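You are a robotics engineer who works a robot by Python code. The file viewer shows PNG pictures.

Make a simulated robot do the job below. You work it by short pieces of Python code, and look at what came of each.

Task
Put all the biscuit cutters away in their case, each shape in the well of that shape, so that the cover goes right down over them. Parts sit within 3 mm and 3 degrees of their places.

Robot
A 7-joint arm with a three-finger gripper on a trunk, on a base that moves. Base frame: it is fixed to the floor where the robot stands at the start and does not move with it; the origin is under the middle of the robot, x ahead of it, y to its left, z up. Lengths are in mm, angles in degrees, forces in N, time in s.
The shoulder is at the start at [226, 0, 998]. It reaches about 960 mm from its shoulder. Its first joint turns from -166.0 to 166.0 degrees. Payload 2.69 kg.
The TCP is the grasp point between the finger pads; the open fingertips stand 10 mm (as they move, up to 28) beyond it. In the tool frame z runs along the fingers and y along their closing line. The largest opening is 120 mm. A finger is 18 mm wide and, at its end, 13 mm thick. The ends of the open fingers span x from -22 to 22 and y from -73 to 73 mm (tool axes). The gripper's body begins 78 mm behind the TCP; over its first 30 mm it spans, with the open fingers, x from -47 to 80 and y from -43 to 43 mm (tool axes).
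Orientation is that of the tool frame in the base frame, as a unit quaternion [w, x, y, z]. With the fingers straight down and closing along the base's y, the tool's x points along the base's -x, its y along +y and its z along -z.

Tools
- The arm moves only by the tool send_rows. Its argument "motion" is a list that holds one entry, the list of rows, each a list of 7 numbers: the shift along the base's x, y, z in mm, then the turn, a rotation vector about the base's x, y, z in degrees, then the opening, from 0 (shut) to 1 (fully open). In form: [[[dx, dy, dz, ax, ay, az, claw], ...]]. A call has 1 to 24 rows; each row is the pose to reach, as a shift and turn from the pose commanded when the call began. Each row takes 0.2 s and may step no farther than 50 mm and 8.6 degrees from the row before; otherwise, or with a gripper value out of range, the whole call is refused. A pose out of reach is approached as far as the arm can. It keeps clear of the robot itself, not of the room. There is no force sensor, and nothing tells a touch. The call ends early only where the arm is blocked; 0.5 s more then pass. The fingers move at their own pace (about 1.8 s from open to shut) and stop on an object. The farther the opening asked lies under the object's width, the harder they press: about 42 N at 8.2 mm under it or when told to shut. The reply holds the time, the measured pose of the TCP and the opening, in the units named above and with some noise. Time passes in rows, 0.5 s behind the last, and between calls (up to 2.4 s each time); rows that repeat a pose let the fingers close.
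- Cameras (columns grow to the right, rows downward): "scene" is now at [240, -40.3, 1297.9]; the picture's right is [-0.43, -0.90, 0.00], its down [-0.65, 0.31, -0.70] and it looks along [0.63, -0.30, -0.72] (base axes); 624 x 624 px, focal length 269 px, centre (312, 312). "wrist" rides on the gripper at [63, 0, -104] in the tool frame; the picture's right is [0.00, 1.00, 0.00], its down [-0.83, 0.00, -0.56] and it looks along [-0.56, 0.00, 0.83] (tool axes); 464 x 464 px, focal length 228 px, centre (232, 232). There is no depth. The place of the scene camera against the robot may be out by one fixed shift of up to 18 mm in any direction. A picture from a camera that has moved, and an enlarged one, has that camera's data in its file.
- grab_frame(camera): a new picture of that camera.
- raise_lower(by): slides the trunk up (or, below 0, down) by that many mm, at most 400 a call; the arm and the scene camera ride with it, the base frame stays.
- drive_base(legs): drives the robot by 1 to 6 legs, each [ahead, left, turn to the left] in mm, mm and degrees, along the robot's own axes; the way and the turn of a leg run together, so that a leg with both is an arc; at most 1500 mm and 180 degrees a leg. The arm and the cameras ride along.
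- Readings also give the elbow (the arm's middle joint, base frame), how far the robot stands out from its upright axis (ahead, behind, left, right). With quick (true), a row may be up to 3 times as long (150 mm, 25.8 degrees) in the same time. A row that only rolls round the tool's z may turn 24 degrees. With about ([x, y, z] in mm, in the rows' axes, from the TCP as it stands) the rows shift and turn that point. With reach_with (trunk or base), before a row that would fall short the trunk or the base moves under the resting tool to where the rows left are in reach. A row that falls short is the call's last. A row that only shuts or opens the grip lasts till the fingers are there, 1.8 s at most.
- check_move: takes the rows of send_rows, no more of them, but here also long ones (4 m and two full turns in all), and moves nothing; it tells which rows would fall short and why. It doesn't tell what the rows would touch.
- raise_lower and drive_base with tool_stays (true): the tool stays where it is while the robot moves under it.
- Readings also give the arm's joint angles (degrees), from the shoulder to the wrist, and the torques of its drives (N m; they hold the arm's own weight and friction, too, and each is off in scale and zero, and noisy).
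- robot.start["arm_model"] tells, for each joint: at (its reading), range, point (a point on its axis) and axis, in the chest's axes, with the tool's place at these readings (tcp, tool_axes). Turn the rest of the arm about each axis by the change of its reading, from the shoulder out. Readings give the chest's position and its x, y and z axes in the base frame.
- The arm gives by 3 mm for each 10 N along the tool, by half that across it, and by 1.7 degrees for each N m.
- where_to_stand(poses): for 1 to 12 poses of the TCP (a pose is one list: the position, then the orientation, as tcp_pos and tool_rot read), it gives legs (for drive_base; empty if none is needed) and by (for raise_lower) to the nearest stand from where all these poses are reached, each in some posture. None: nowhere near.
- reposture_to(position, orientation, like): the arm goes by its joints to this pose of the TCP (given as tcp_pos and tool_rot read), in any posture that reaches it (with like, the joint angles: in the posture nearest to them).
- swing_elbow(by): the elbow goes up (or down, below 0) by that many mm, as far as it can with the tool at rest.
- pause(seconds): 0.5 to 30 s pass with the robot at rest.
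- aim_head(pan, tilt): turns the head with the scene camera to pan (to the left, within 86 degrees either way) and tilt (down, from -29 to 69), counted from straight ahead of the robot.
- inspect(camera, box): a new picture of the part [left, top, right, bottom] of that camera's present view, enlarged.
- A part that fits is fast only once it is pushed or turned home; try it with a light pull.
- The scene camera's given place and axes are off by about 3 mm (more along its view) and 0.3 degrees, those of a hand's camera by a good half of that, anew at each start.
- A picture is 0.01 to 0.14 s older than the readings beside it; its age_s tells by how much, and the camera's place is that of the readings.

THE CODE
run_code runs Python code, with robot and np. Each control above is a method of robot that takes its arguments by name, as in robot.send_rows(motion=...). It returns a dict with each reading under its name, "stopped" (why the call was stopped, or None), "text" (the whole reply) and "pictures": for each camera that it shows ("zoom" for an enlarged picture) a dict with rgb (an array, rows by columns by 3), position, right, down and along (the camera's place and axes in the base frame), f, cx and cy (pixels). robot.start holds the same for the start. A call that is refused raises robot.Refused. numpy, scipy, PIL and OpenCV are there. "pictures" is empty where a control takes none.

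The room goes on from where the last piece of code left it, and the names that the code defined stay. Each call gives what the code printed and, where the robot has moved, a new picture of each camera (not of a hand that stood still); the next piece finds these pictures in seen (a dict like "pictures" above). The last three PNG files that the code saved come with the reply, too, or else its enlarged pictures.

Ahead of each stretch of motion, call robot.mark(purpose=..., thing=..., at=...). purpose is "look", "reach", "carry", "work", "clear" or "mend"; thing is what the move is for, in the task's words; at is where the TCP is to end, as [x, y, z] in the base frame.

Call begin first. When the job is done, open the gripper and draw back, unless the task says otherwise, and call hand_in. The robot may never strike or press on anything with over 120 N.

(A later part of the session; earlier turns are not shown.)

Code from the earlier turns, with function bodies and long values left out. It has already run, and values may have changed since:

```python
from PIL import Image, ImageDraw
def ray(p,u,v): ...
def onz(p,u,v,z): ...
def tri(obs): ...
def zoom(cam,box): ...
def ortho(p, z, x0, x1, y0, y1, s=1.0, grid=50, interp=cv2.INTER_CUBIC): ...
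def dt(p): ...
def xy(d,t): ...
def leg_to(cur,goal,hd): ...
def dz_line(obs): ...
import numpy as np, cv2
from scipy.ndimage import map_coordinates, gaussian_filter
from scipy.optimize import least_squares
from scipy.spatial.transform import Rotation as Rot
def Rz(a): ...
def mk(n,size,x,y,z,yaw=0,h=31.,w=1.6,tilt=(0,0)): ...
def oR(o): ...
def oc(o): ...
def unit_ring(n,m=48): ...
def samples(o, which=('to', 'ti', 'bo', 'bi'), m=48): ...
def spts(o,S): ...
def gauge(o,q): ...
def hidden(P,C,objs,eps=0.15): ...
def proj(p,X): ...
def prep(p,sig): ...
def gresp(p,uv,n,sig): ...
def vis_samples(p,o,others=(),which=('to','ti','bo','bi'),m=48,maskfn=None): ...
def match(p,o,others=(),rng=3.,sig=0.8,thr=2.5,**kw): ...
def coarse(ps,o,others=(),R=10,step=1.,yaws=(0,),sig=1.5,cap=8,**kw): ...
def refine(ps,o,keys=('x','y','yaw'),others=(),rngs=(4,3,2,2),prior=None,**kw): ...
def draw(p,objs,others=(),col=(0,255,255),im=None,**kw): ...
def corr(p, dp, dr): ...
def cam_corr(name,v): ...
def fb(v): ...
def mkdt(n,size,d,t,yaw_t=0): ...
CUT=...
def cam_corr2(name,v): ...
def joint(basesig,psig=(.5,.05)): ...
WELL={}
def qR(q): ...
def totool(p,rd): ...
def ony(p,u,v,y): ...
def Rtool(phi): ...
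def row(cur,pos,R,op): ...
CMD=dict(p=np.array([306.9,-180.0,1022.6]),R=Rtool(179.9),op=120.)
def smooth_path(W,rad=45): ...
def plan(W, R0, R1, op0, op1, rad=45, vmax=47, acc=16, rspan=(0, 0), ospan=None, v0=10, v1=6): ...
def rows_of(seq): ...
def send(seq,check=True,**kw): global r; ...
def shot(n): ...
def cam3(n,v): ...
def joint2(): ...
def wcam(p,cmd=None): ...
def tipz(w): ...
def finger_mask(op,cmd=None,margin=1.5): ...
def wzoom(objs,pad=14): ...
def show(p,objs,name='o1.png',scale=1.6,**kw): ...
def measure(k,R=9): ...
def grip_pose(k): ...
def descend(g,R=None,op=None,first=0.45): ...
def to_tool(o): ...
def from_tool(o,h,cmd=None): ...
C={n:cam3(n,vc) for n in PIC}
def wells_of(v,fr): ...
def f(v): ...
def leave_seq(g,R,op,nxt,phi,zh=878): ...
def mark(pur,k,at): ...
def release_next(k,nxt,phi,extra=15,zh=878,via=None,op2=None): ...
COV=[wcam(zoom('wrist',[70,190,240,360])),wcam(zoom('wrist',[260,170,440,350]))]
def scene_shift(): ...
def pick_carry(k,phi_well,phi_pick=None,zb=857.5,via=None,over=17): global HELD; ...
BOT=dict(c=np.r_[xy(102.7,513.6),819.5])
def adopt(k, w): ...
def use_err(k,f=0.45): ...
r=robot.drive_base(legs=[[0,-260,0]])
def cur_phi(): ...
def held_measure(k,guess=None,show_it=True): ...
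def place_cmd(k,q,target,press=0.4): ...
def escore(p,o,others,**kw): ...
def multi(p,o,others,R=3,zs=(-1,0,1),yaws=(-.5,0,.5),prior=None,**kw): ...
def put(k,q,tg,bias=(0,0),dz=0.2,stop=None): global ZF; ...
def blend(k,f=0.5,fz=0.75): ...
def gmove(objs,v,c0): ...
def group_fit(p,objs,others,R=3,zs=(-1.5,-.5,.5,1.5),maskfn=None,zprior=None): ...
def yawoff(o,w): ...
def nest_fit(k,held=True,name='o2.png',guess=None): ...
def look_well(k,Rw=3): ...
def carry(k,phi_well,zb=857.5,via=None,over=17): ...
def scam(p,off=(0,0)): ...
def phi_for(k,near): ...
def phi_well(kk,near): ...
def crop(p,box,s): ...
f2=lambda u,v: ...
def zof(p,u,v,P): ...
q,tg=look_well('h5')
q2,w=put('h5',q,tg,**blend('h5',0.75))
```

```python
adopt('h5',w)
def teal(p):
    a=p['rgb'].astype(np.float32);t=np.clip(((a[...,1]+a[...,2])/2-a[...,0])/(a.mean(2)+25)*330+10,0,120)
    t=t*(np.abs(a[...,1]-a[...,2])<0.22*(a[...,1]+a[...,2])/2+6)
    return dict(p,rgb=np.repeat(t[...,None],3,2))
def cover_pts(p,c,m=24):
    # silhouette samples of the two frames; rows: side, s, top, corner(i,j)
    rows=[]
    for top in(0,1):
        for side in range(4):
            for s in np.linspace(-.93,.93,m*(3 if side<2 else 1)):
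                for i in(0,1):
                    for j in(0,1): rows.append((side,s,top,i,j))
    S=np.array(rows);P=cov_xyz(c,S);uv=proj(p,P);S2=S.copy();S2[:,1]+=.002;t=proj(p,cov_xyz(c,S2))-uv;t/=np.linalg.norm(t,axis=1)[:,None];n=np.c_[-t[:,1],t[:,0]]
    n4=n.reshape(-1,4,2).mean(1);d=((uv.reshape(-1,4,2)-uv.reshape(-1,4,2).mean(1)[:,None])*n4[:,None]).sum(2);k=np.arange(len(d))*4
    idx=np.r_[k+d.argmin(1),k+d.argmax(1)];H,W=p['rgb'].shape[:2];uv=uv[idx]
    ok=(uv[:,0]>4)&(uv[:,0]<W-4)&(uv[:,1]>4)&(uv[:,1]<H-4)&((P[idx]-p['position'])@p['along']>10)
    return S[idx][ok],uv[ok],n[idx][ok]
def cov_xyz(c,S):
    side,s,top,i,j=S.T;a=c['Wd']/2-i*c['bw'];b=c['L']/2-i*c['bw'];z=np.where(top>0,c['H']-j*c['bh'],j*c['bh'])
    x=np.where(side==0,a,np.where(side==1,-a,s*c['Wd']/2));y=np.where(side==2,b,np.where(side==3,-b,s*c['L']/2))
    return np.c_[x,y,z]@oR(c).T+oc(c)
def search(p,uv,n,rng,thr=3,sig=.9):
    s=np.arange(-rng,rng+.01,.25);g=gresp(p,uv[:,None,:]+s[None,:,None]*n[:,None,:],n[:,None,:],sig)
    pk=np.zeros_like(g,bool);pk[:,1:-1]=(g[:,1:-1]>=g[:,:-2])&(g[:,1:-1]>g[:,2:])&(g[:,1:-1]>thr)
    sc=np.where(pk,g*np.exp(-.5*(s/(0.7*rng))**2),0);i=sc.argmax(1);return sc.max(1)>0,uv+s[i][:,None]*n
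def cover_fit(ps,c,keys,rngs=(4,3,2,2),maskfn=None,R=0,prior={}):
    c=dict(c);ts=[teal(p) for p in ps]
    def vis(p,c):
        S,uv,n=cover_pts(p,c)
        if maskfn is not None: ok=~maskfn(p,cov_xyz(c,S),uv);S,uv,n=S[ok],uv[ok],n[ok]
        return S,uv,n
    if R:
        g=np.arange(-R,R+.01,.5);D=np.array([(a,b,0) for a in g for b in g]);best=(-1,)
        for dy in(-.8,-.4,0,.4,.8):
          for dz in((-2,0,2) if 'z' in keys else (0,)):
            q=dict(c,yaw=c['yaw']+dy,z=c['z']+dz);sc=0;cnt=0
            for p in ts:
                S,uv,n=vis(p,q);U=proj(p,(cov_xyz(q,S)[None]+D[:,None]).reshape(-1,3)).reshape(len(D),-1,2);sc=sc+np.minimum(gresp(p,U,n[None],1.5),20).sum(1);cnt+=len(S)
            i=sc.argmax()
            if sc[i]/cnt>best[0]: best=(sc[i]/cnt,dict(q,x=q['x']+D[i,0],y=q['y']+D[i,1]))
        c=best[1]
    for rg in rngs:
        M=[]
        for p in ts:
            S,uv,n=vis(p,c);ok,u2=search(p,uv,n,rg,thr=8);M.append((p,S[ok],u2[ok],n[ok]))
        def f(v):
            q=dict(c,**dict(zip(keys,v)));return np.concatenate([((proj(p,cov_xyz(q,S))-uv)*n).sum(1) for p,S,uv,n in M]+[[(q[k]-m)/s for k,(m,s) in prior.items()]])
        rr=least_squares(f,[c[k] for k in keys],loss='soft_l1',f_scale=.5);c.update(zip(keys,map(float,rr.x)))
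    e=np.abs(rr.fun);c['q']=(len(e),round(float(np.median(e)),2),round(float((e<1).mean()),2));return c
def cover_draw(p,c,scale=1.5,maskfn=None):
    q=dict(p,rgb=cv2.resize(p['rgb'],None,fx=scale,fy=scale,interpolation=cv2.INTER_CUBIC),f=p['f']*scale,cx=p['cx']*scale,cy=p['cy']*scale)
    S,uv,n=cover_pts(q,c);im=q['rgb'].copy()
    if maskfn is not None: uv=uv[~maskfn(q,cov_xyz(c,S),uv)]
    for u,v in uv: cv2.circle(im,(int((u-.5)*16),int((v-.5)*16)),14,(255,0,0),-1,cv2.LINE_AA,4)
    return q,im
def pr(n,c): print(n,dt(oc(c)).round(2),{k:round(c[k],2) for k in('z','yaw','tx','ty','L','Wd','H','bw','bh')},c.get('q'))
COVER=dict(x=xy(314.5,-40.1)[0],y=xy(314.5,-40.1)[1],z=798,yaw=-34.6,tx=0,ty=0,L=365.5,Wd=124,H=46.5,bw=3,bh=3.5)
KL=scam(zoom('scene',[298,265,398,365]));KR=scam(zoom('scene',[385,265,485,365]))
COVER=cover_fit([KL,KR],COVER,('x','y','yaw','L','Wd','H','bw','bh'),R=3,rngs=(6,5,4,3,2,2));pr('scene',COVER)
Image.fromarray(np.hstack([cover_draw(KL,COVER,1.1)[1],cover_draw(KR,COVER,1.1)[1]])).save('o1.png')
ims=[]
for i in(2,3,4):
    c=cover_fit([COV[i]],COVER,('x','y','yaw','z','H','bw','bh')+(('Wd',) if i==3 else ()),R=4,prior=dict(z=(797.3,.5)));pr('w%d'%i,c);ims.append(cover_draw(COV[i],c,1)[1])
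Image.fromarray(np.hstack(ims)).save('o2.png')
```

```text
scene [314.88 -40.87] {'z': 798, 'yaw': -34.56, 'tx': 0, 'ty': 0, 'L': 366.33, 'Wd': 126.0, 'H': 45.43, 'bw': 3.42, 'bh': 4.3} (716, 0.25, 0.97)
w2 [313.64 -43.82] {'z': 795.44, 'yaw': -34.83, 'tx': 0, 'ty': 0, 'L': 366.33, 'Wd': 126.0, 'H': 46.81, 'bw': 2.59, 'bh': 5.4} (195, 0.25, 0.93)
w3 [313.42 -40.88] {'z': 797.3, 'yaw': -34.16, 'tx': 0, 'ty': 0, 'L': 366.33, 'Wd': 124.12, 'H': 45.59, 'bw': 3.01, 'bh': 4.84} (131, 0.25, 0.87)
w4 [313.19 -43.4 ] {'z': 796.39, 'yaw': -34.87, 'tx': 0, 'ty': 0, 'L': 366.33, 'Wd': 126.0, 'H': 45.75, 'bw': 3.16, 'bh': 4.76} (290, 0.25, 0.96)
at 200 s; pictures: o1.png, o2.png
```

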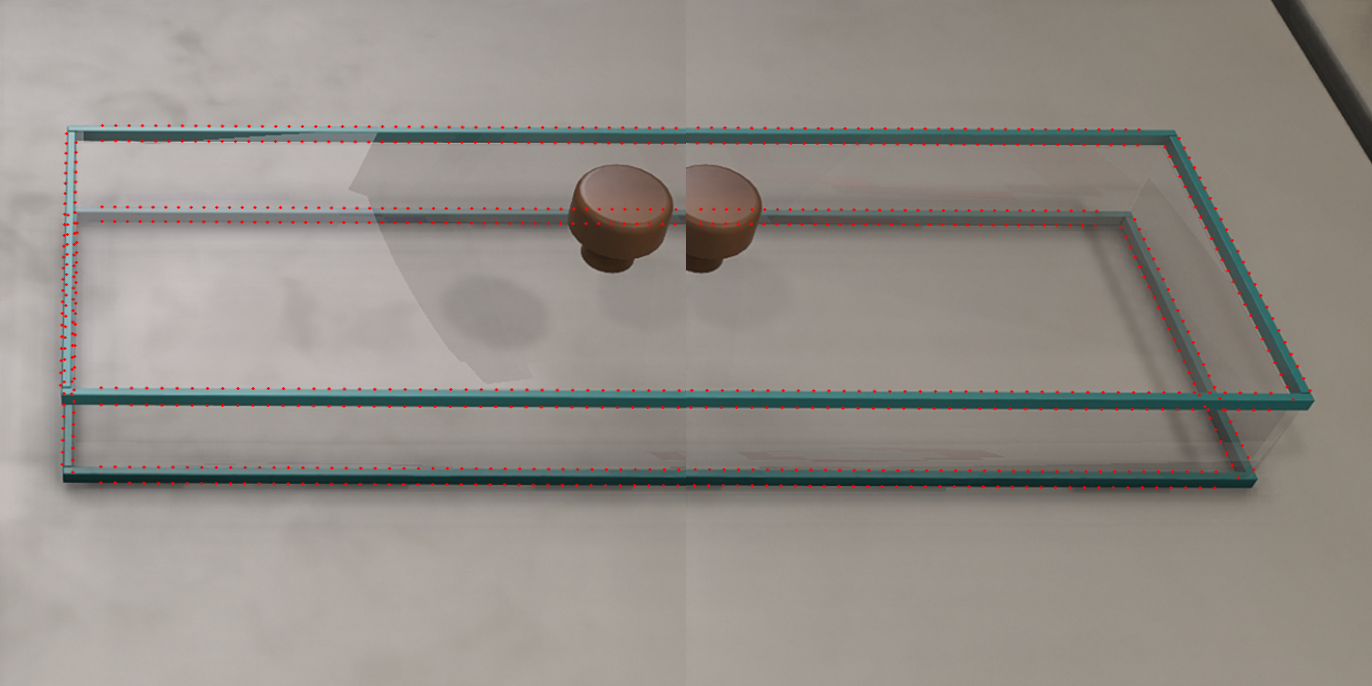

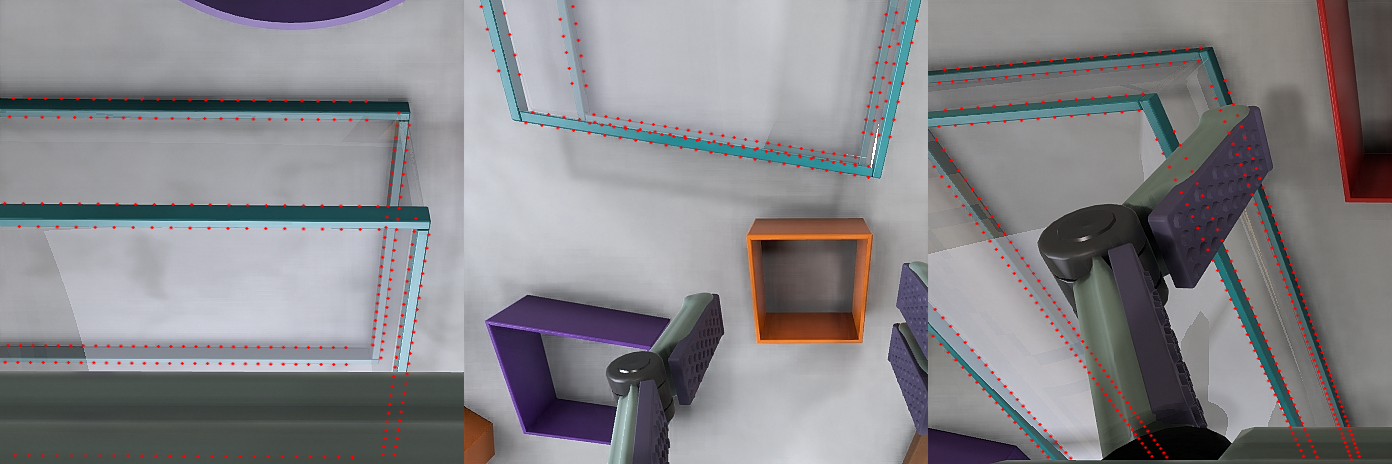

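```python
def edge_off(p,w,yaw,axis,guess,span,z):
    ex=np.array([np.cos(np.radians(yaw)),np.sin(np.radians(yaw)),0]);ey=np.array([-ex[1],ex[0],0]);a,b=(ex,ey) if axis=='d' else (ey,ex)
    s=np.arange(guess-4,guess+4,.05);u=np.linspace(*span,40);P=np.r_[oc(w)[:2],z]+s[:,None,None]*a+u[None,:,None]*b
    uv=proj(p,P.reshape(-1,3)).reshape(len(s),len(u),2).astype(np.float32)-.5
    I=cv2.remap(p['rgb'].astype(np.float32).mean(2),uv[...,0],uv[...,1],cv2.INTER_CUBIC).mean(1);g=np.abs(np.gradient(gaussian_filter(I,3)));return round(float(s[g.argmax()]),2)
for n in('S2c','S1a','Z0a'):
    o=dict(WELL['c'],z=820.3,size=99.3);o['x']+=4.3;o['y']+=1.6;o=refine([C[n]],coarse([C[n]],o,R=6),('x','y'),m=96)
    print(n,'left end',edge_off(C[n],o,-34.5,'t',59,(-40,40),820.3),'far',edge_off(C[n],o,-34.5,'d',57.5,(30,55),820.3),o['q'])
o=dict(WELL['h'],z=820.3);o['x']+=6;o['y']+=0;o=refine([C['S3b']],coarse([C['S3b']],o,R=7),('x','y','yaw'),m=96);print('S3b right end',edge_off(C['S3b'],o,-34.5,'t',-62.5,(-40,40),820.3),'far',edge_off(C['S3b'],o,-34.5,'d',57.5,(-55,-35),820.3),o['q'])
pw=wcam(zoom('wrist',[100,20,360,280]));W=WELL['h']
print('wrist right end',edge_off(pw,W,W['yaw']-30,'t',-62.5,(-45,45),W['z']),'far',edge_off(pw,W,W['yaw']-30,'d',57.5,(-58,-35),W['z']),'near',edge_off(pw,W,W['yaw']-30,'d',-57.5,(-58,-35),W['z']))
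print({k:dt(oc(o)).round(1) for k,o in WELL.items()})
```

```text
S2c left end 59.6 far 57.6 (288, 0.15, 0.99)
S1a left end 59.2 far 57.3 (280, 0.17, 0.99)
Z0a left end 59.15 far 57.4 (280, 0.15, 0.97)
S3b right end -63.5 far 57.3 (288, 0.19, 0.96)
wrist right end -64.0 far 57.6 near -56.75
{'c': array([101.3, 513. ]), 's': array([100.5, 399.1]), 'h': array([100.2, 280.3])}
at 200 s; pictures: 350_zoom.png
```

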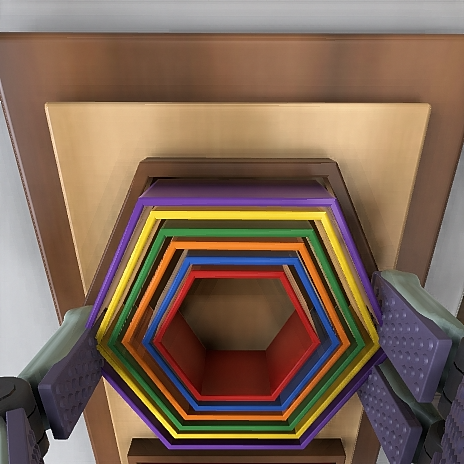

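```python
COVER.update(x=xy(313.4,-42.3)[0],y=xy(313.4,-42.3)[1],z=797.3,yaw=-34.6)
g=CMD['p'].copy();R=CMD['R'];goal=np.r_[oc(COVER)[:2],915.]
s=plan([g,np.r_[g[:2],g[2]+56],goal],R,Rtool(359.7),108,54,rad=[(24,70)],rspan=(45,15),ospan=(65,15),v0=12)
print(robot.check_move(motion=[rows_of(s)])['text'])
mark('clear','h5',s[0][0]);send([(g,R,108)],check=False)
robot.mark(purpose='reach',thing='knob of the cover',at=[float(goal[0]),float(goal[1]),881.]);send(s)
def wfull():
    return [wcam(zoom('wrist',b)) for b in([0,100,232,332],[232,100,464,332],[116,30,348,262])]
ps=wfull();fm=finger_mask(54)
c=cover_fit(ps,COVER,('x','y','yaw','z','L','Wd','H','bw','bh'),R=4,maskfn=fm,prior=dict(L=(366,.2)));pr('cover',c)
Image.fromarray(np.hstack([cover_draw(p,c,1,fm)[1] for p in ps])).save('o1.png')
kz=wcam(zoom('wrist',[182,160,282,260]));Image.fromarray(kz['rgb']).save('o2.png')
```

```text
every row is in reach
t 200.8 rows 1 tcp [101.8 282.9] 860.9 err [ 1.  -0.4  0.6] [ 0.15 -0.05 -0.25] grip 108.6 stopped None 
  q [-104.0, 98.0, 72.0, 142.3, 70.8, 94.5, 49.9] tq [-0.02, 10.57, -9.81, -3.23, -0.05, 0.3, -0.01] trunk [-574.0, 40.0]
t 204.3 rows 15 tcp [315.  -40.5] 915.2 err [2.3 0.6 0.2] [ 0.22 -0.07  0.3 ] grip 54.1 stopped None 
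  q [-31.7, 108.9, 82.6, 100.9, 70.0, 93.6, -71.0] tq [-0.74, 16.1, -12.47, -2.91, 0.09, 0.12, 0.03] trunk [-574.0, 40.0]
cover [310.34 -44.32] {'z': 797.65, 'yaw': -34.98, 'tx': 0, 'ty': 0, 'L': 366.0, 'Wd': 125.79, 'H': 45.62, 'bw': 3.41, 'bh': 4.46} (385, 0.23, 0.99)
at 204 s; pictures: scene, wrist, o1.png, o2.png
```

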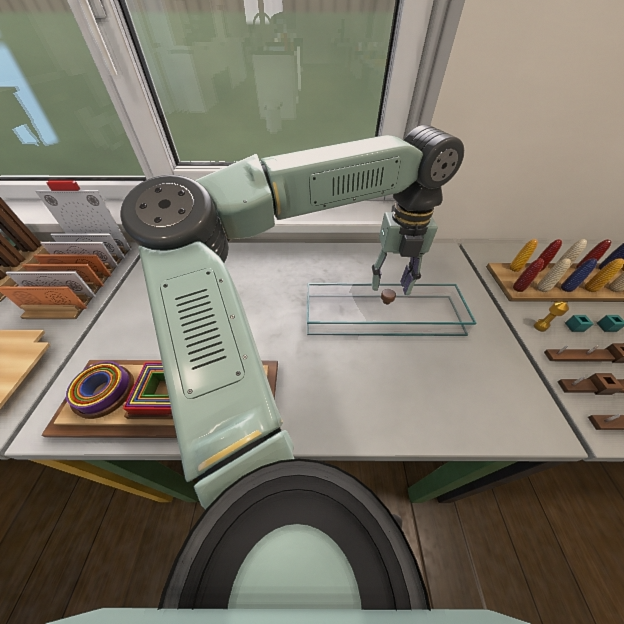

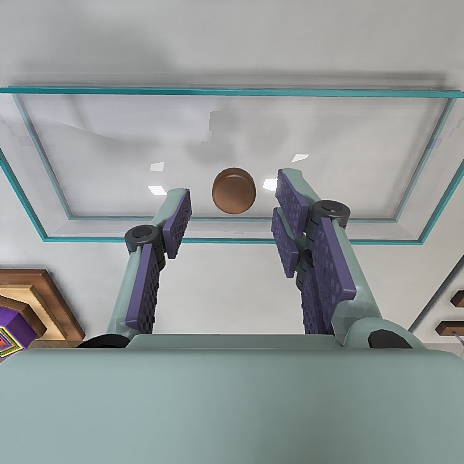

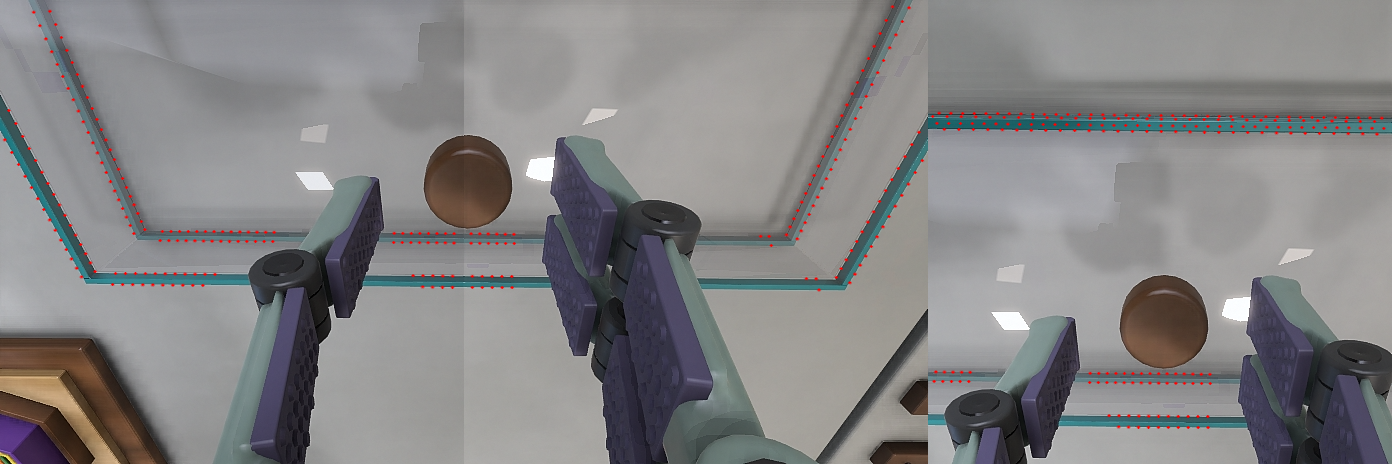

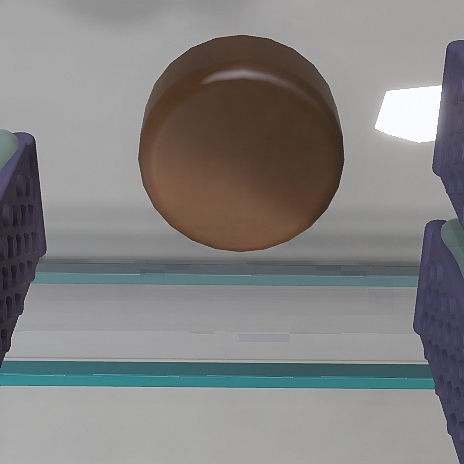

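```python
COVER=c;e=np.array(r['tcp_pos'])-CMD['p'];g=np.r_[oc(c)[:2]+0.4*e[:2],879.5]
s=descend(g);s+=[(g,CMD['R'],CMD['op']),(g,CMD['R'],22)]
robot.mark(purpose='reach',thing='knob of the cover',at=[float(a) for a in g]);send(s)
def wfull(): return [wcam(zoom('wrist',b)) for b in([0,130,200,330],[264,130,464,330],[60,0,400,340])]
ps=wfull();fm=finger_mask(32)
c=cover_fit(ps,COVER,('x','y','yaw','z','tx','ty'),R=3,maskfn=fm);pr('cover',c);print(to_tool(c)['c'])
Image.fromarray(np.hstack([cover_draw(p,c,1,fm)[1] for p in ps])).save('o1.png')
```

```text
t 206.5 rows 6 tcp [311.3 -42.9] 881.1 err [0.6 0.4 1.6] [ 0.11 -0.03  0.16] grip 31.1 stopped None 
  q [-32.0, 106.8, 85.4, 103.9, 72.7, 90.5, -72.4] tq [-0.64, 15.48, -13.38, -3.08, 0.0, 0.05, -0.02] trunk [-574.0, 40.0]
cover [312.14 -44.21] {'z': 796.98, 'yaw': -34.73, 'tx': -0.05, 'ty': 0.26, 'L': 366.0, 'Wd': 125.79, 'H': 45.62, 'bw': 3.41, 'bh': 4.46} (373, 0.26, 0.99)
[ 1.17397307  0.59233163 82.51583485]
at 207 s; pictures: scene, wrist, o1.png
```

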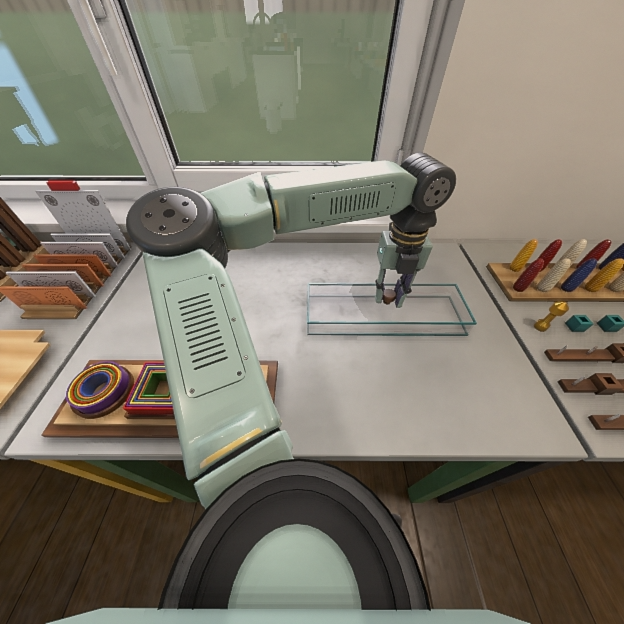

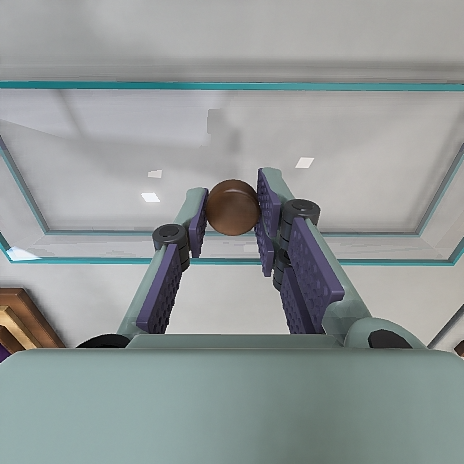

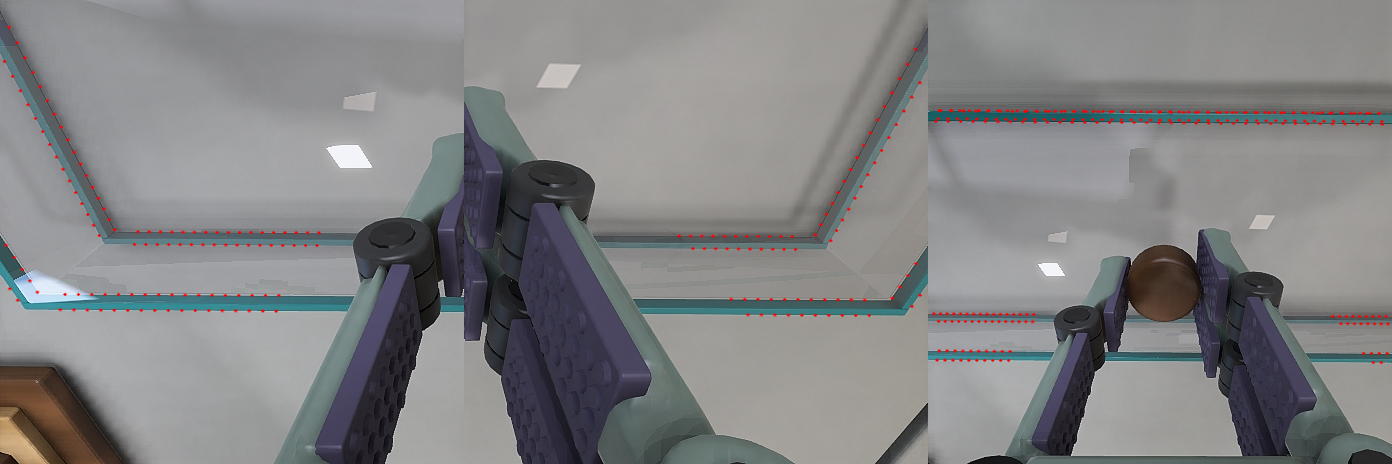

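```python
HC=to_tool(c);TGT=dict(x=xy(100.5,394.6)[0],y=xy(100.5,394.6)[1],yaw=-34.6)
def cover_pose(c,h,tg,zb,level=False):
    R=Rz(tg['yaw']-c['yaw'])@(Rot.from_rotvec(np.radians([-c['tx'],-c['ty'],0])).as_matrix() if level else np.eye(3))@CMD['R']
    return np.array([tg['x'],tg['y'],zb])-R@h['c'],R
goal,R=cover_pose(c,HC,TGT,864);g=CMD['p'].copy();top=goal[2]+14
s=plan([g,np.r_[g[:2],top],np.r_[goal[:2],top],goal],CMD['R'],R,22,22,rad=[(45,60),(30,8)],vmax=40,acc=8,v0=6,v1=4,rspan=(45,25))
robot.mark(purpose='carry',thing='cover',at=[float(goal[0]),float(goal[1]),892.]);send(s)
def look_cover():
    ps=wfull();fm=finger_mask(32)
    c=cover_fit(ps,from_tool(COVER,HC),('x','y','yaw','z','tx','ty'),R=2,maskfn=fm,rngs=(4,3,2,2));pr('cover',c);print('in tool',to_tool(c)['c'].round(2))
    Image.fromarray(np.hstack([cover_draw(p,c,1,fm)[1] for p in ps])).save('o1.png')
    ims=[];ws={}
    for k in 'ch':
        W=WELL[k];objs=[W]+[CUT[k+str(i)] for i in range(6)];pw=wzoom(objs[:1]+objs[-1:],6)
        O=group_fit(pw,objs,[],R=4,zs=820-W['z']+np.array([-2,0,2]),maskfn=fm);ws[k]=O[0];print(k,dt(oc(O[0])).round(2),round(O[0]['z'],2),round(O[0]['yaw'],2),O[0]['q'])
        ims.append(draw(pw,O,maskfn=fm))
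    Image.fromarray(np.hstack(ims)).resize((1392,696),Image.BICUBIC).save('o2.png')
    v=oc(ws['c'])-oc(ws['h']);L=np.linalg.norm(v[:2]);m=(oc(ws['c'])+oc(ws['h']))/2-v/L*(63.8-59.3)/2
    tg=dict(x=m[0],y=m[1],z=m[2],yaw=float(np.degrees(np.arctan2(v[1],v[0]))-90));print('pitch',round(L,2),'target',dt(m).round(2),round(m[2],2),'yaw',round(tg['yaw'],2),'| cover off',(dt(oc(c))-dt(m)).round(2),'yaw',round(c['yaw']-tg['yaw'],2),'above plate',round(c['z']-m[2],1))
    return c,tg
c,tg=look_cover()
```

```text
t 210.6 rows 18 tcp [100.3 394.8] 946.5 err [ 0.6 -0.9 -0. ] [ 0.11 -0.03  0.14] grip 31.1 stopped None 
  q [-113.2, 104.6, 65.8, 124.5, 64.2, 100.6, -16.8] tq [-0.12, 12.79, -12.09, -4.3, -0.03, 0.31, 0.0] trunk [-574.0, 40.0]
cover [100.49 394.58] {'z': 863.99, 'yaw': -34.61, 'tx': -0.04, 'ty': 0.28, 'L': 366.0, 'Wd': 125.79, 'H': 45.62, 'bw': 3.41, 'bh': 4.46} (378, 0.26, 0.98)
in tool [ 1.16  0.62 82.52]
c [100.73 511.54] 819.71 -0.0 (1338, 0.16, 1.0)
h [ 99.51 279.59] 820.64 -4.64 (1136, 0.26, 0.96)
pitch 231.95 target [100.11 393.32] 820.19 yaw -34.6 | cover off [0.38 1.26] yaw -0.01 above plate 43.8
at 211 s; pictures: scene, wrist, o1.png, o2.png
```

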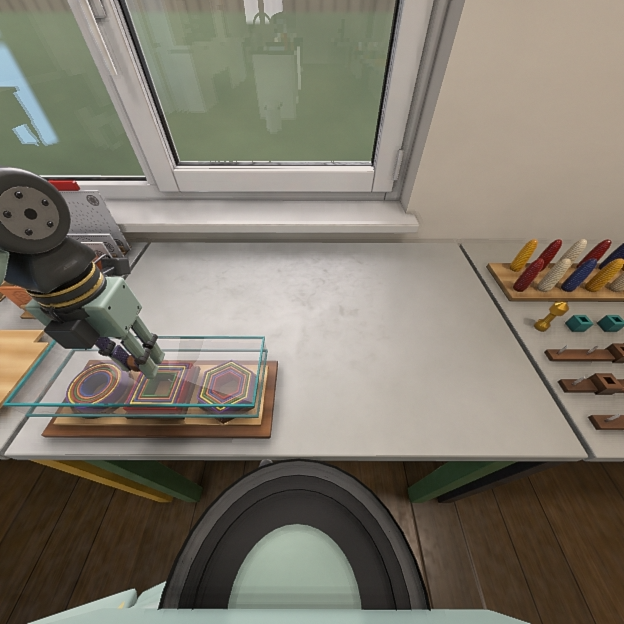

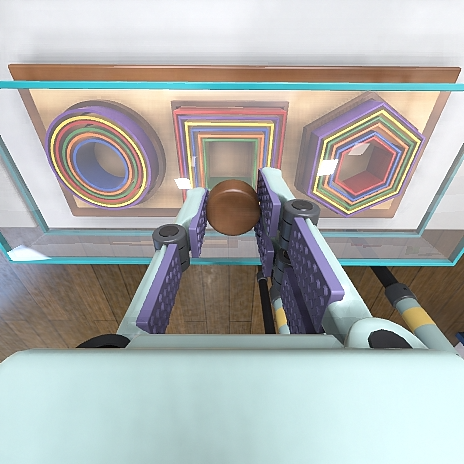

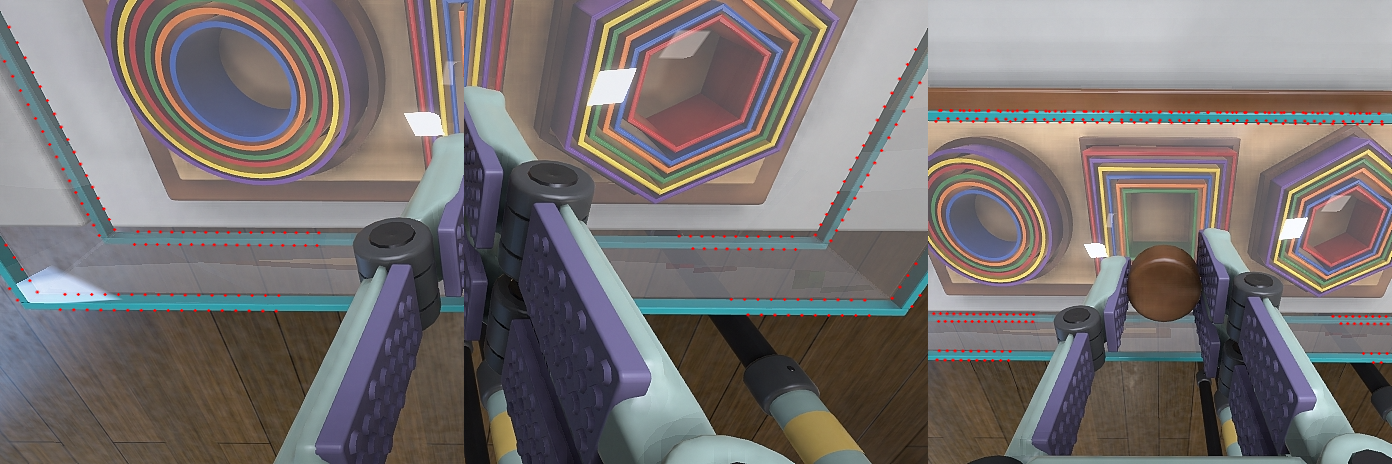

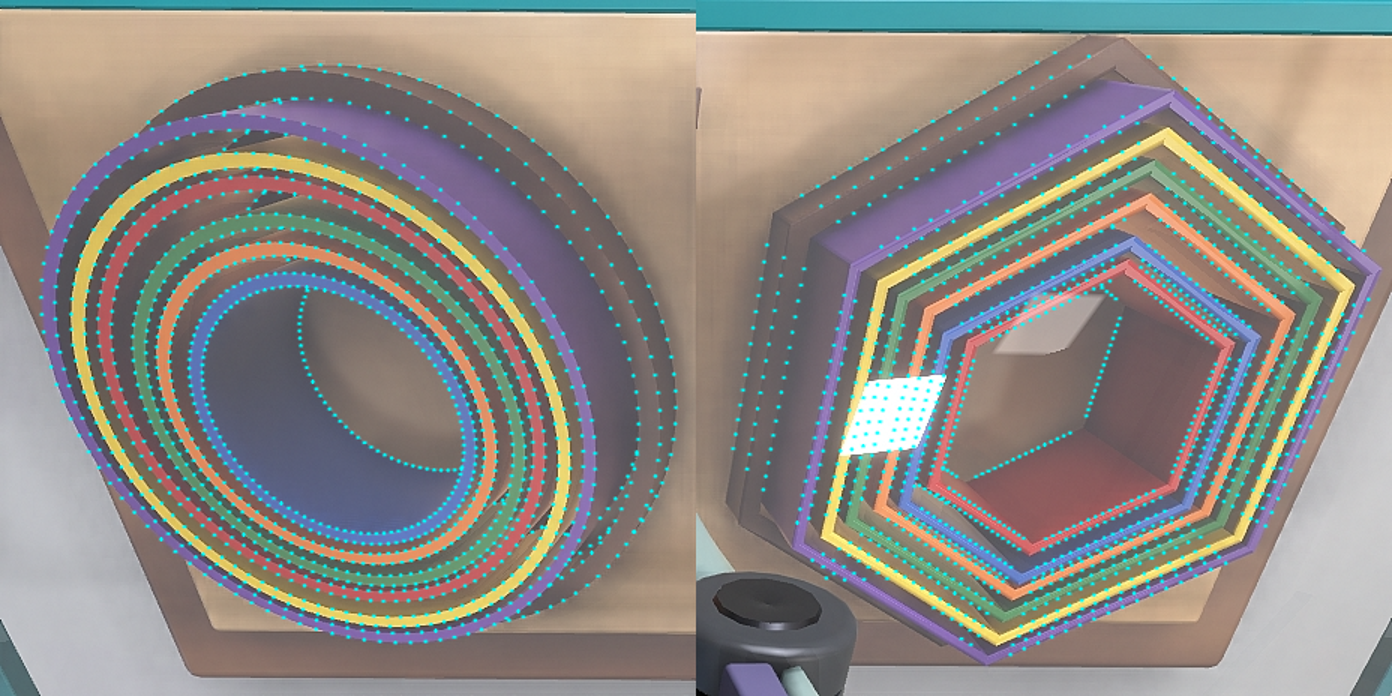

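```python
for z in(808,810,812,814):
    a,b=dt(onz(C['S2c'],119,272,z+.6)),dt(onz(C['S2c'],26,607,z+.6));a2,b2=dt(onz(C['S3b'],526,103,z+.6)),dt(onz(C['S3b'],601,398,z+.6));print(z,'base mid d',((a[0]+b[0])/2).round(1),((a2[0]+b2[0])/2).round(1),'margins',(a[1]-576.7).round(1),(221-a2[1]).round(1),((a[0]-b[0])/2-57.4).round(1))
HC=to_tool(c);t2=dict(tg,x=xy(100.2,393.7)[0],y=xy(100.2,393.7)[1])
goal,R=cover_pose(c,HC,t2,825.5);p=CMD['p']
s=plan([p,np.r_[goal[:2],p[2]-9],goal],CMD['R'],R,22,22,rad=4,vmax=11,acc=3,v0=4,v1=3,rspan=(0,28))
robot.mark(purpose='carry',thing='cover',at=[float(goal[0]),float(goal[1]),893.]);send(s)
c,tg=look_cover()
```

```text
808 base mid d 108.3 107.0 margins 17.4 18.3 16.7
810 base mid d 107.4 106.1 margins 16.5 17.5 16.4
812 base mid d 106.4 105.2 margins 15.7 16.7 16.1
814 base mid d 105.5 104.3 margins 14.9 15.9 15.8
t 212.1 rows 6 tcp [100.6 393.8] 907.7 err [ 1.  -1.3 -0.3] [ 0.11 -0.03  0.13] grip 31.1 stopped None 
  q [-113.4, 102.0, 70.3, 127.7, 68.5, 97.8, -17.7] tq [-0.72, 12.13, -12.62, -3.72, 0.05, 0.14, 0.04] trunk [-574.0, 40.0]
cover [100.15 393.68] {'z': 825.45, 'yaw': -34.57, 'tx': -0.02, 'ty': 0.32, 'L': 366.0, 'Wd': 125.79, 'H': 45.62, 'bw': 3.41, 'bh': 4.46} (331, 0.46, 0.92)
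in tool [ 1.11  0.64 82.57]
c [ 99.71 512.03] 819.99 -0.0 (1322, 0.14, 1.0)
h [ 98.62 280.08] 820.66 -4.63 (1127, 0.23, 0.96)
pitch 231.96 target [ 99.15 393.81] 820.33 yaw -34.57 | cover off [ 0.99 -0.13] yaw -0.01 above plate 5.1
at 212 s; pictures: scene, wrist, o1.png, o2.png
```

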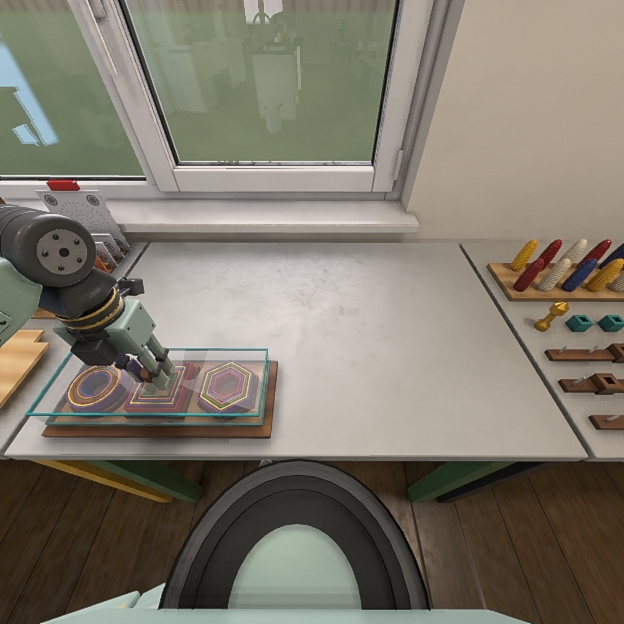

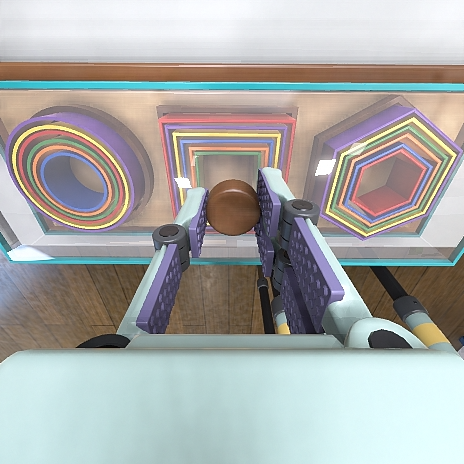

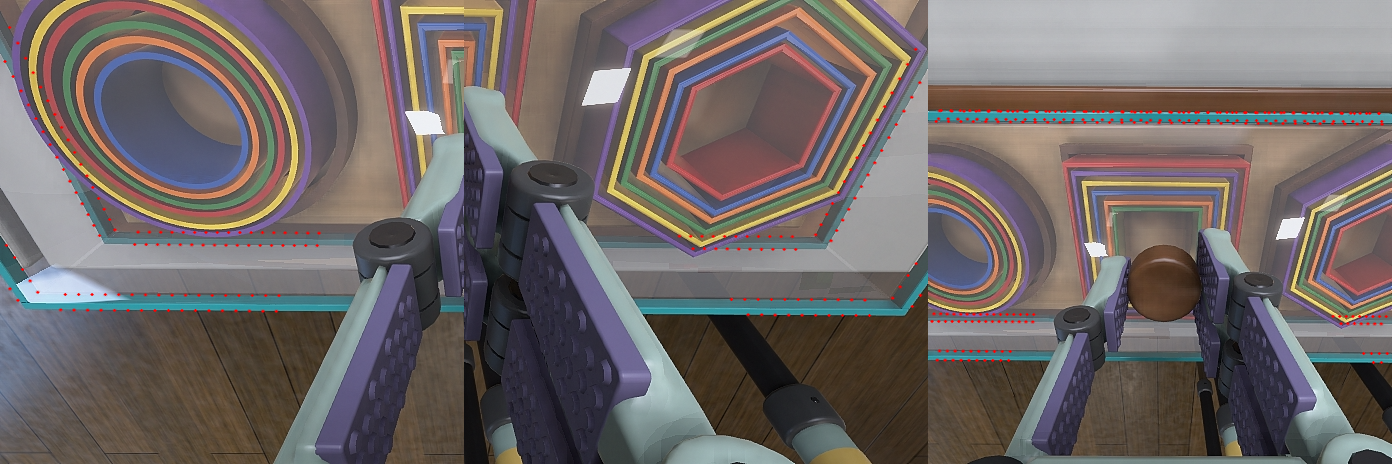

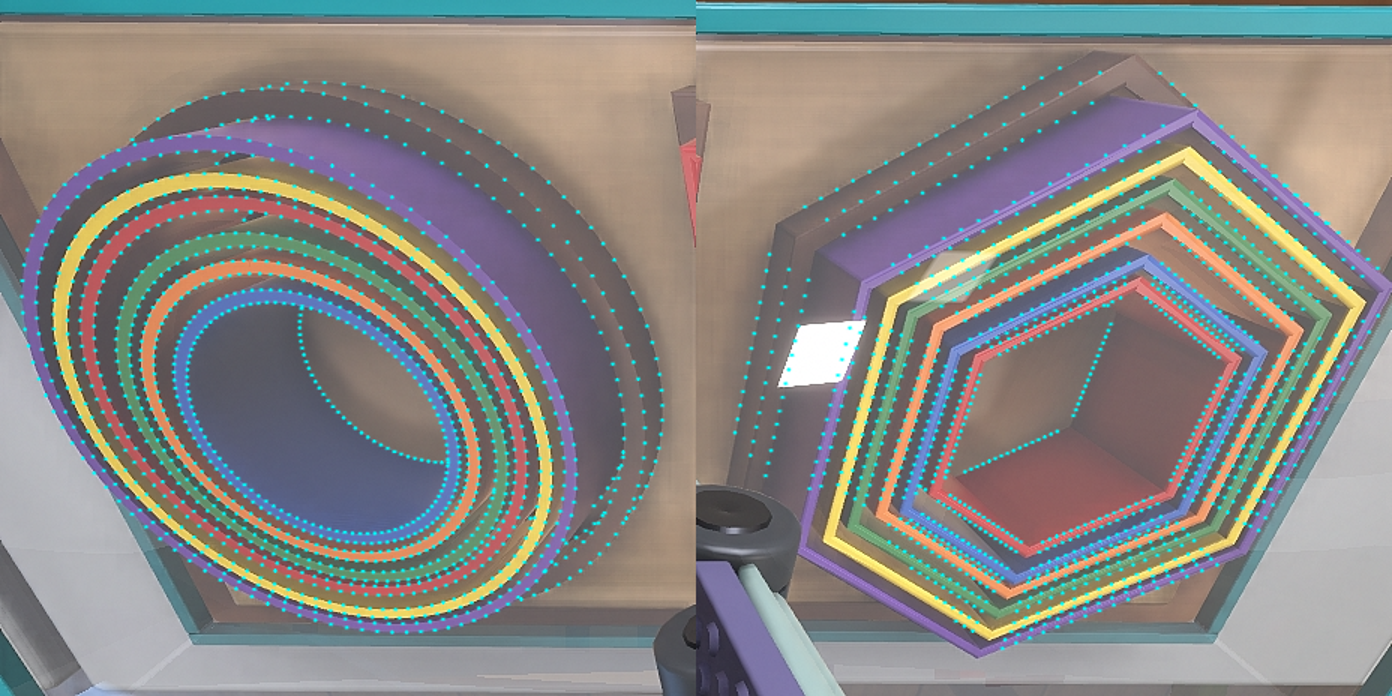

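```python
t2=dict(tg,x=xy(99.35,393.75)[0],y=xy(99.35,393.75)[1])
goal,R=cover_pose(c,HC,t2,811.0);p=CMD['p']
s=[(np.r_[goal[:2],p[2]-2],R,22)]+plan([np.r_[goal[:2],p[2]-2],goal],R,R,22,22,vmax=5,acc=2,v0=3,v1=2)
robot.mark(purpose='carry',thing='cover',at=[float(a) for a in goal]);send(s)
c,tg=look_cover()
```

```text
t 213.3 rows 5 tcp [ 97.6 393.9] 895.2 err [-0.8 -0.   1.7] [ 0.11 -0.03  0.13] grip 31.1 stopped None 
  q [-113.9, 101.0, 71.8, 128.9, 70.2, 96.8, -17.8] tq [-0.49, 11.34, -11.22, -3.14, -0.08, 0.19, 0.13] trunk [-574.0, 40.0]
cover [ 99.32 393.65] {'z': 811.01, 'yaw': -34.6, 'tx': 0.02, 'ty': 0.31, 'L': 366.0, 'Wd': 125.79, 'H': 45.62, 'bw': 3.41, 'bh': 4.46} (269, 0.26, 0.94)
in tool [ 1.13  0.72 82.52]
c [101.39 511.67] 818.2 -0.0 (1266, 0.17, 0.99)
h [100.23 279.81] 819.44 -4.59 (1088, 0.23, 0.98)
pitch 231.86 target [100.8  393.49] 818.83 yaw -34.58 | cover off [-1.48  0.16] yaw -0.01 above plate -7.8
at 213 s; pictures: scene, wrist, o1.png, o2.png
```

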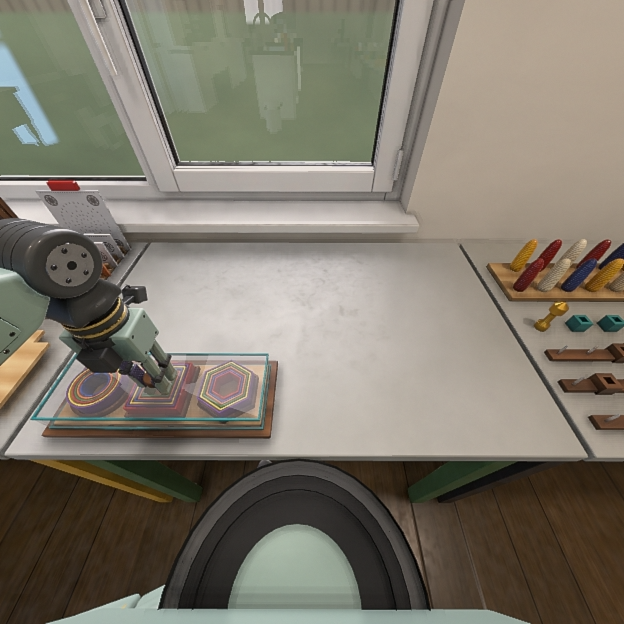

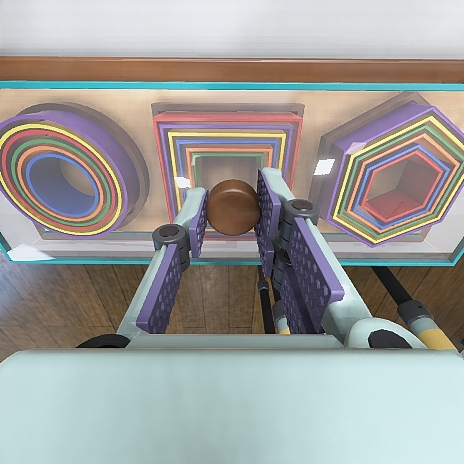

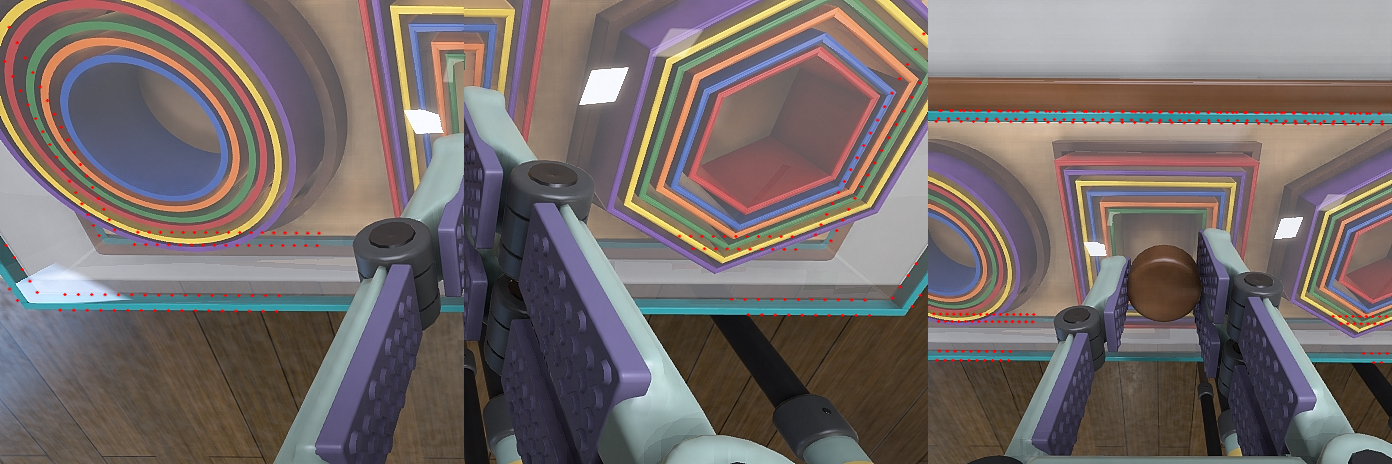

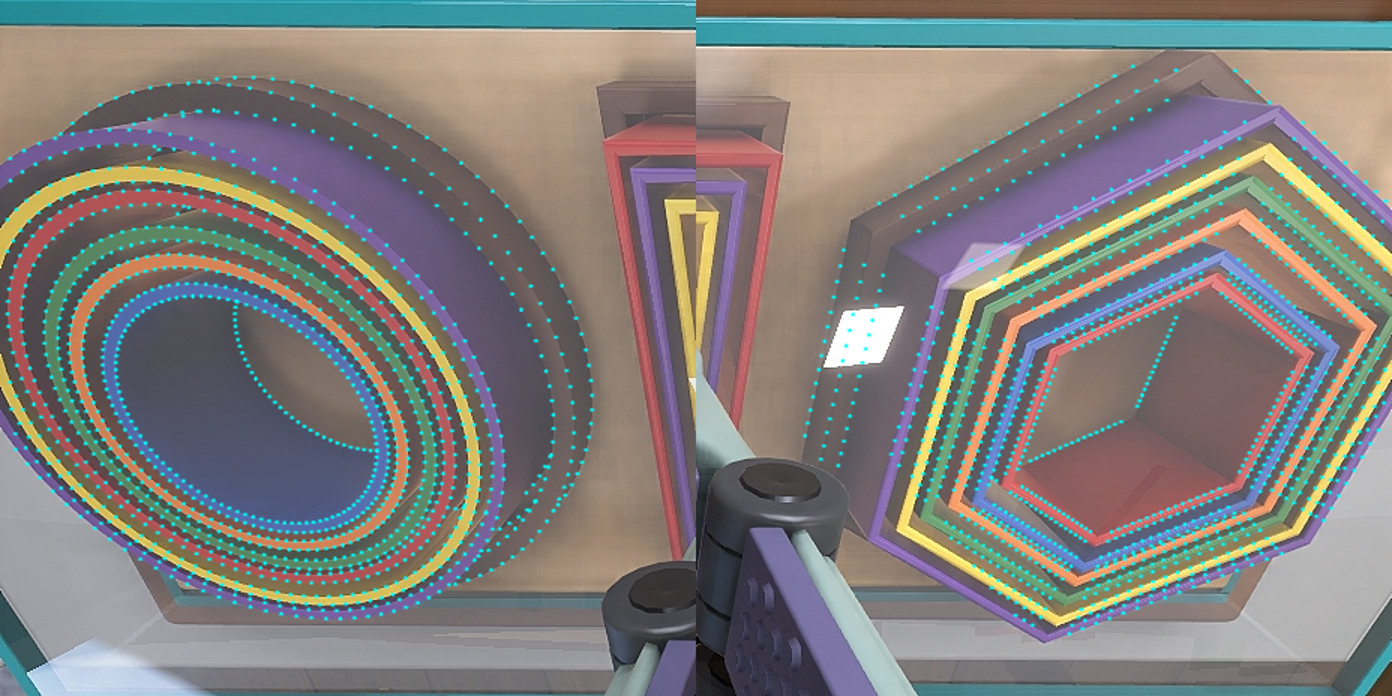

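```python
COVER=c;g=CMD['p'].copy();R=CMD['R'];goal=np.r_[xy(150,400),1000.]
s=plan([g,np.r_[g[:2],g[2]+75],goal],R,R,60,120,rad=[(30,40)],ospan=(45,5),v0=10,vmax=35,acc=10)
robot.mark(purpose='clear',thing='cover',at=[float(a) for a in goal])
send([(g,R,60)]+s+[s[-1]]*2)
ps=[wcam(zoom('wrist',b)) for b in([30,40,250,260],[214,40,434,260])];fm=finger_mask(118)
c=cover_fit(ps,dict(COVER,tx=0,ty=0),('x','y','yaw','z','tx','ty'),R=4,maskfn=fm);pr('cover',c)
Image.fromarray(np.hstack([cover_draw(p,c,1.5,fm)[1] for p in ps])).save('o1.png')
FW={}
for k in 'csh':
    W=WELL[k];objs=[W]+[CUT[k+str(i)] for i in range(6)];pw=wzoom(objs[:1]+objs[-1:],5)
    O=group_fit(pw,objs,[],R=4,zs=820-W['z']+np.array([-2,0,2]),maskfn=fm);FW[k]=O[0];print(k,dt(oc(O[0])).round(2),round(O[0]['z'],2),O[0]['q'])
    for i,o in enumerate(O[1:]):
        o2=refine([pw],o,('x','y','yaw','z'),[a for a in O if a is not o],rngs=(2,2),maskfn=fm,m=144)
        print('   ',k,i,(dt(oc(o2))-dt(oc(O[0]))).round(1),'dz',round(o2['z']-O[0]['z'],1),'yaw',round(yawoff(o2,O[0]),1),o2['q'])
v=oc(FW['c'])-oc(FW['h']);m=(oc(FW['c'])+oc(FW['h']))/2-v/np.linalg.norm(v)*2.25
print('cover off',(dt(oc(c))-dt(m)).round(2),'dz',round(c['z']-m[2],2),'yaw',round(c['yaw']-np.degrees(np.arctan2(v[1],v[0]))+90,2))
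Image.fromarray(zoom('scene',[25,260,295,530])['rgb']).resize((1100,1100),Image.BICUBIC).crop((0,280,1100,820)).save('o2.png')
```

```text
t 215.9 rows 9 tcp [151.3 400.3] 1000.6 err [ 1.2 -0.5  0.6] [-0.25 -0.04 -0.09] grip 120.1 stopped None 
  q [-104.3, 110.2, 64.9, 112.5, 61.0, 103.6, -16.2] tq [-0.52, 12.05, -11.06, -3.65, 0.08, 0.11, -0.03] trunk [-574.0, 40.0]
cover [ 98.47 395.29] {'z': 812.26, 'yaw': -34.6, 'tx': 0.23, 'ty': 0.06, 'L': 366.0, 'Wd': 125.79, 'H': 45.62, 'bw': 3.41, 'bh': 4.46} (544, 0.25, 0.94)
c [100.66 512.86] 820.18 (1137, 0.16, 0.99)
    c 0 [ 0.1 -0.6] dz 0.2 yaw 0 (302, 0.13, 1.0)
    c 1 [0.4 0.2] dz 0.1 yaw 0 (242, 0.11, 1.0)
    c 2 [ 0.4 -0.4] dz 0.1 yaw 0 (241, 0.1, 1.0)
    c 3 [1.4 0.3] dz 0.1 yaw 0 (240, 0.13, 1.0)
    c 4 [0.4 0.4] dz 0.1 yaw 0 (236, 0.1, 0.99)
    c 5 [1.3 0.1] dz 0.1 yaw 0 (243, 0.13, 0.98)
s [100.12 398.9 ] 819.89 (1150, 0.3, 0.95)
    s 0 [ 0.9 -0.5] dz 0.1 yaw 0.1 (281, 0.34, 0.86)
    s 1 [-0.4 -1.1] dz -0.3 yaw -0.1 (237, 0.29, 0.97)
    s 2 [0.3 0.1] dz -0.1 yaw 0.3 (285, 0.3, 0.97)
    s 3 [0.2 0.4] dz 0.1 yaw -0.3 (278, 0.18, 1.0)
    s 4 [0.4 0.7] dz -0.1 yaw -0.2 (288, 0.25, 0.95)
    s 5 [ 0.1 -0.2] dz 0.2 yaw 0.0 (280, 0.29, 0.93)
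h [ 99.15 280.88] 819.42 (833, 0.28, 0.95)
    h 0 [ 0.8 -0.7] dz 0.8 yaw -0.4 (190, 0.27, 0.98)
    h 1 [-0.8 -0.6] dz 0.3 yaw -0.4 (171, 0.21, 1.0)
    h 2 [ 0.6 -0.7] dz 0.1 yaw -0.6 (163, 0.2, 0.98)
    h 3 [1.  0.3] dz 0.9 yaw -0.3 (168, 0.29, 0.9)
    h 4 [ 0.3 -0.2] dz 0.2 yaw -0.2 (202, 0.11, 1.0)
    h 5 [0.3 0.5] dz -0.2 yaw -0.2 (203, 0.43, 0.86)
cover off [-1.42  0.67] dz -7.53 yaw 0.07
at 216 s; pictures: scene, wrist, o1.png, o2.png
```

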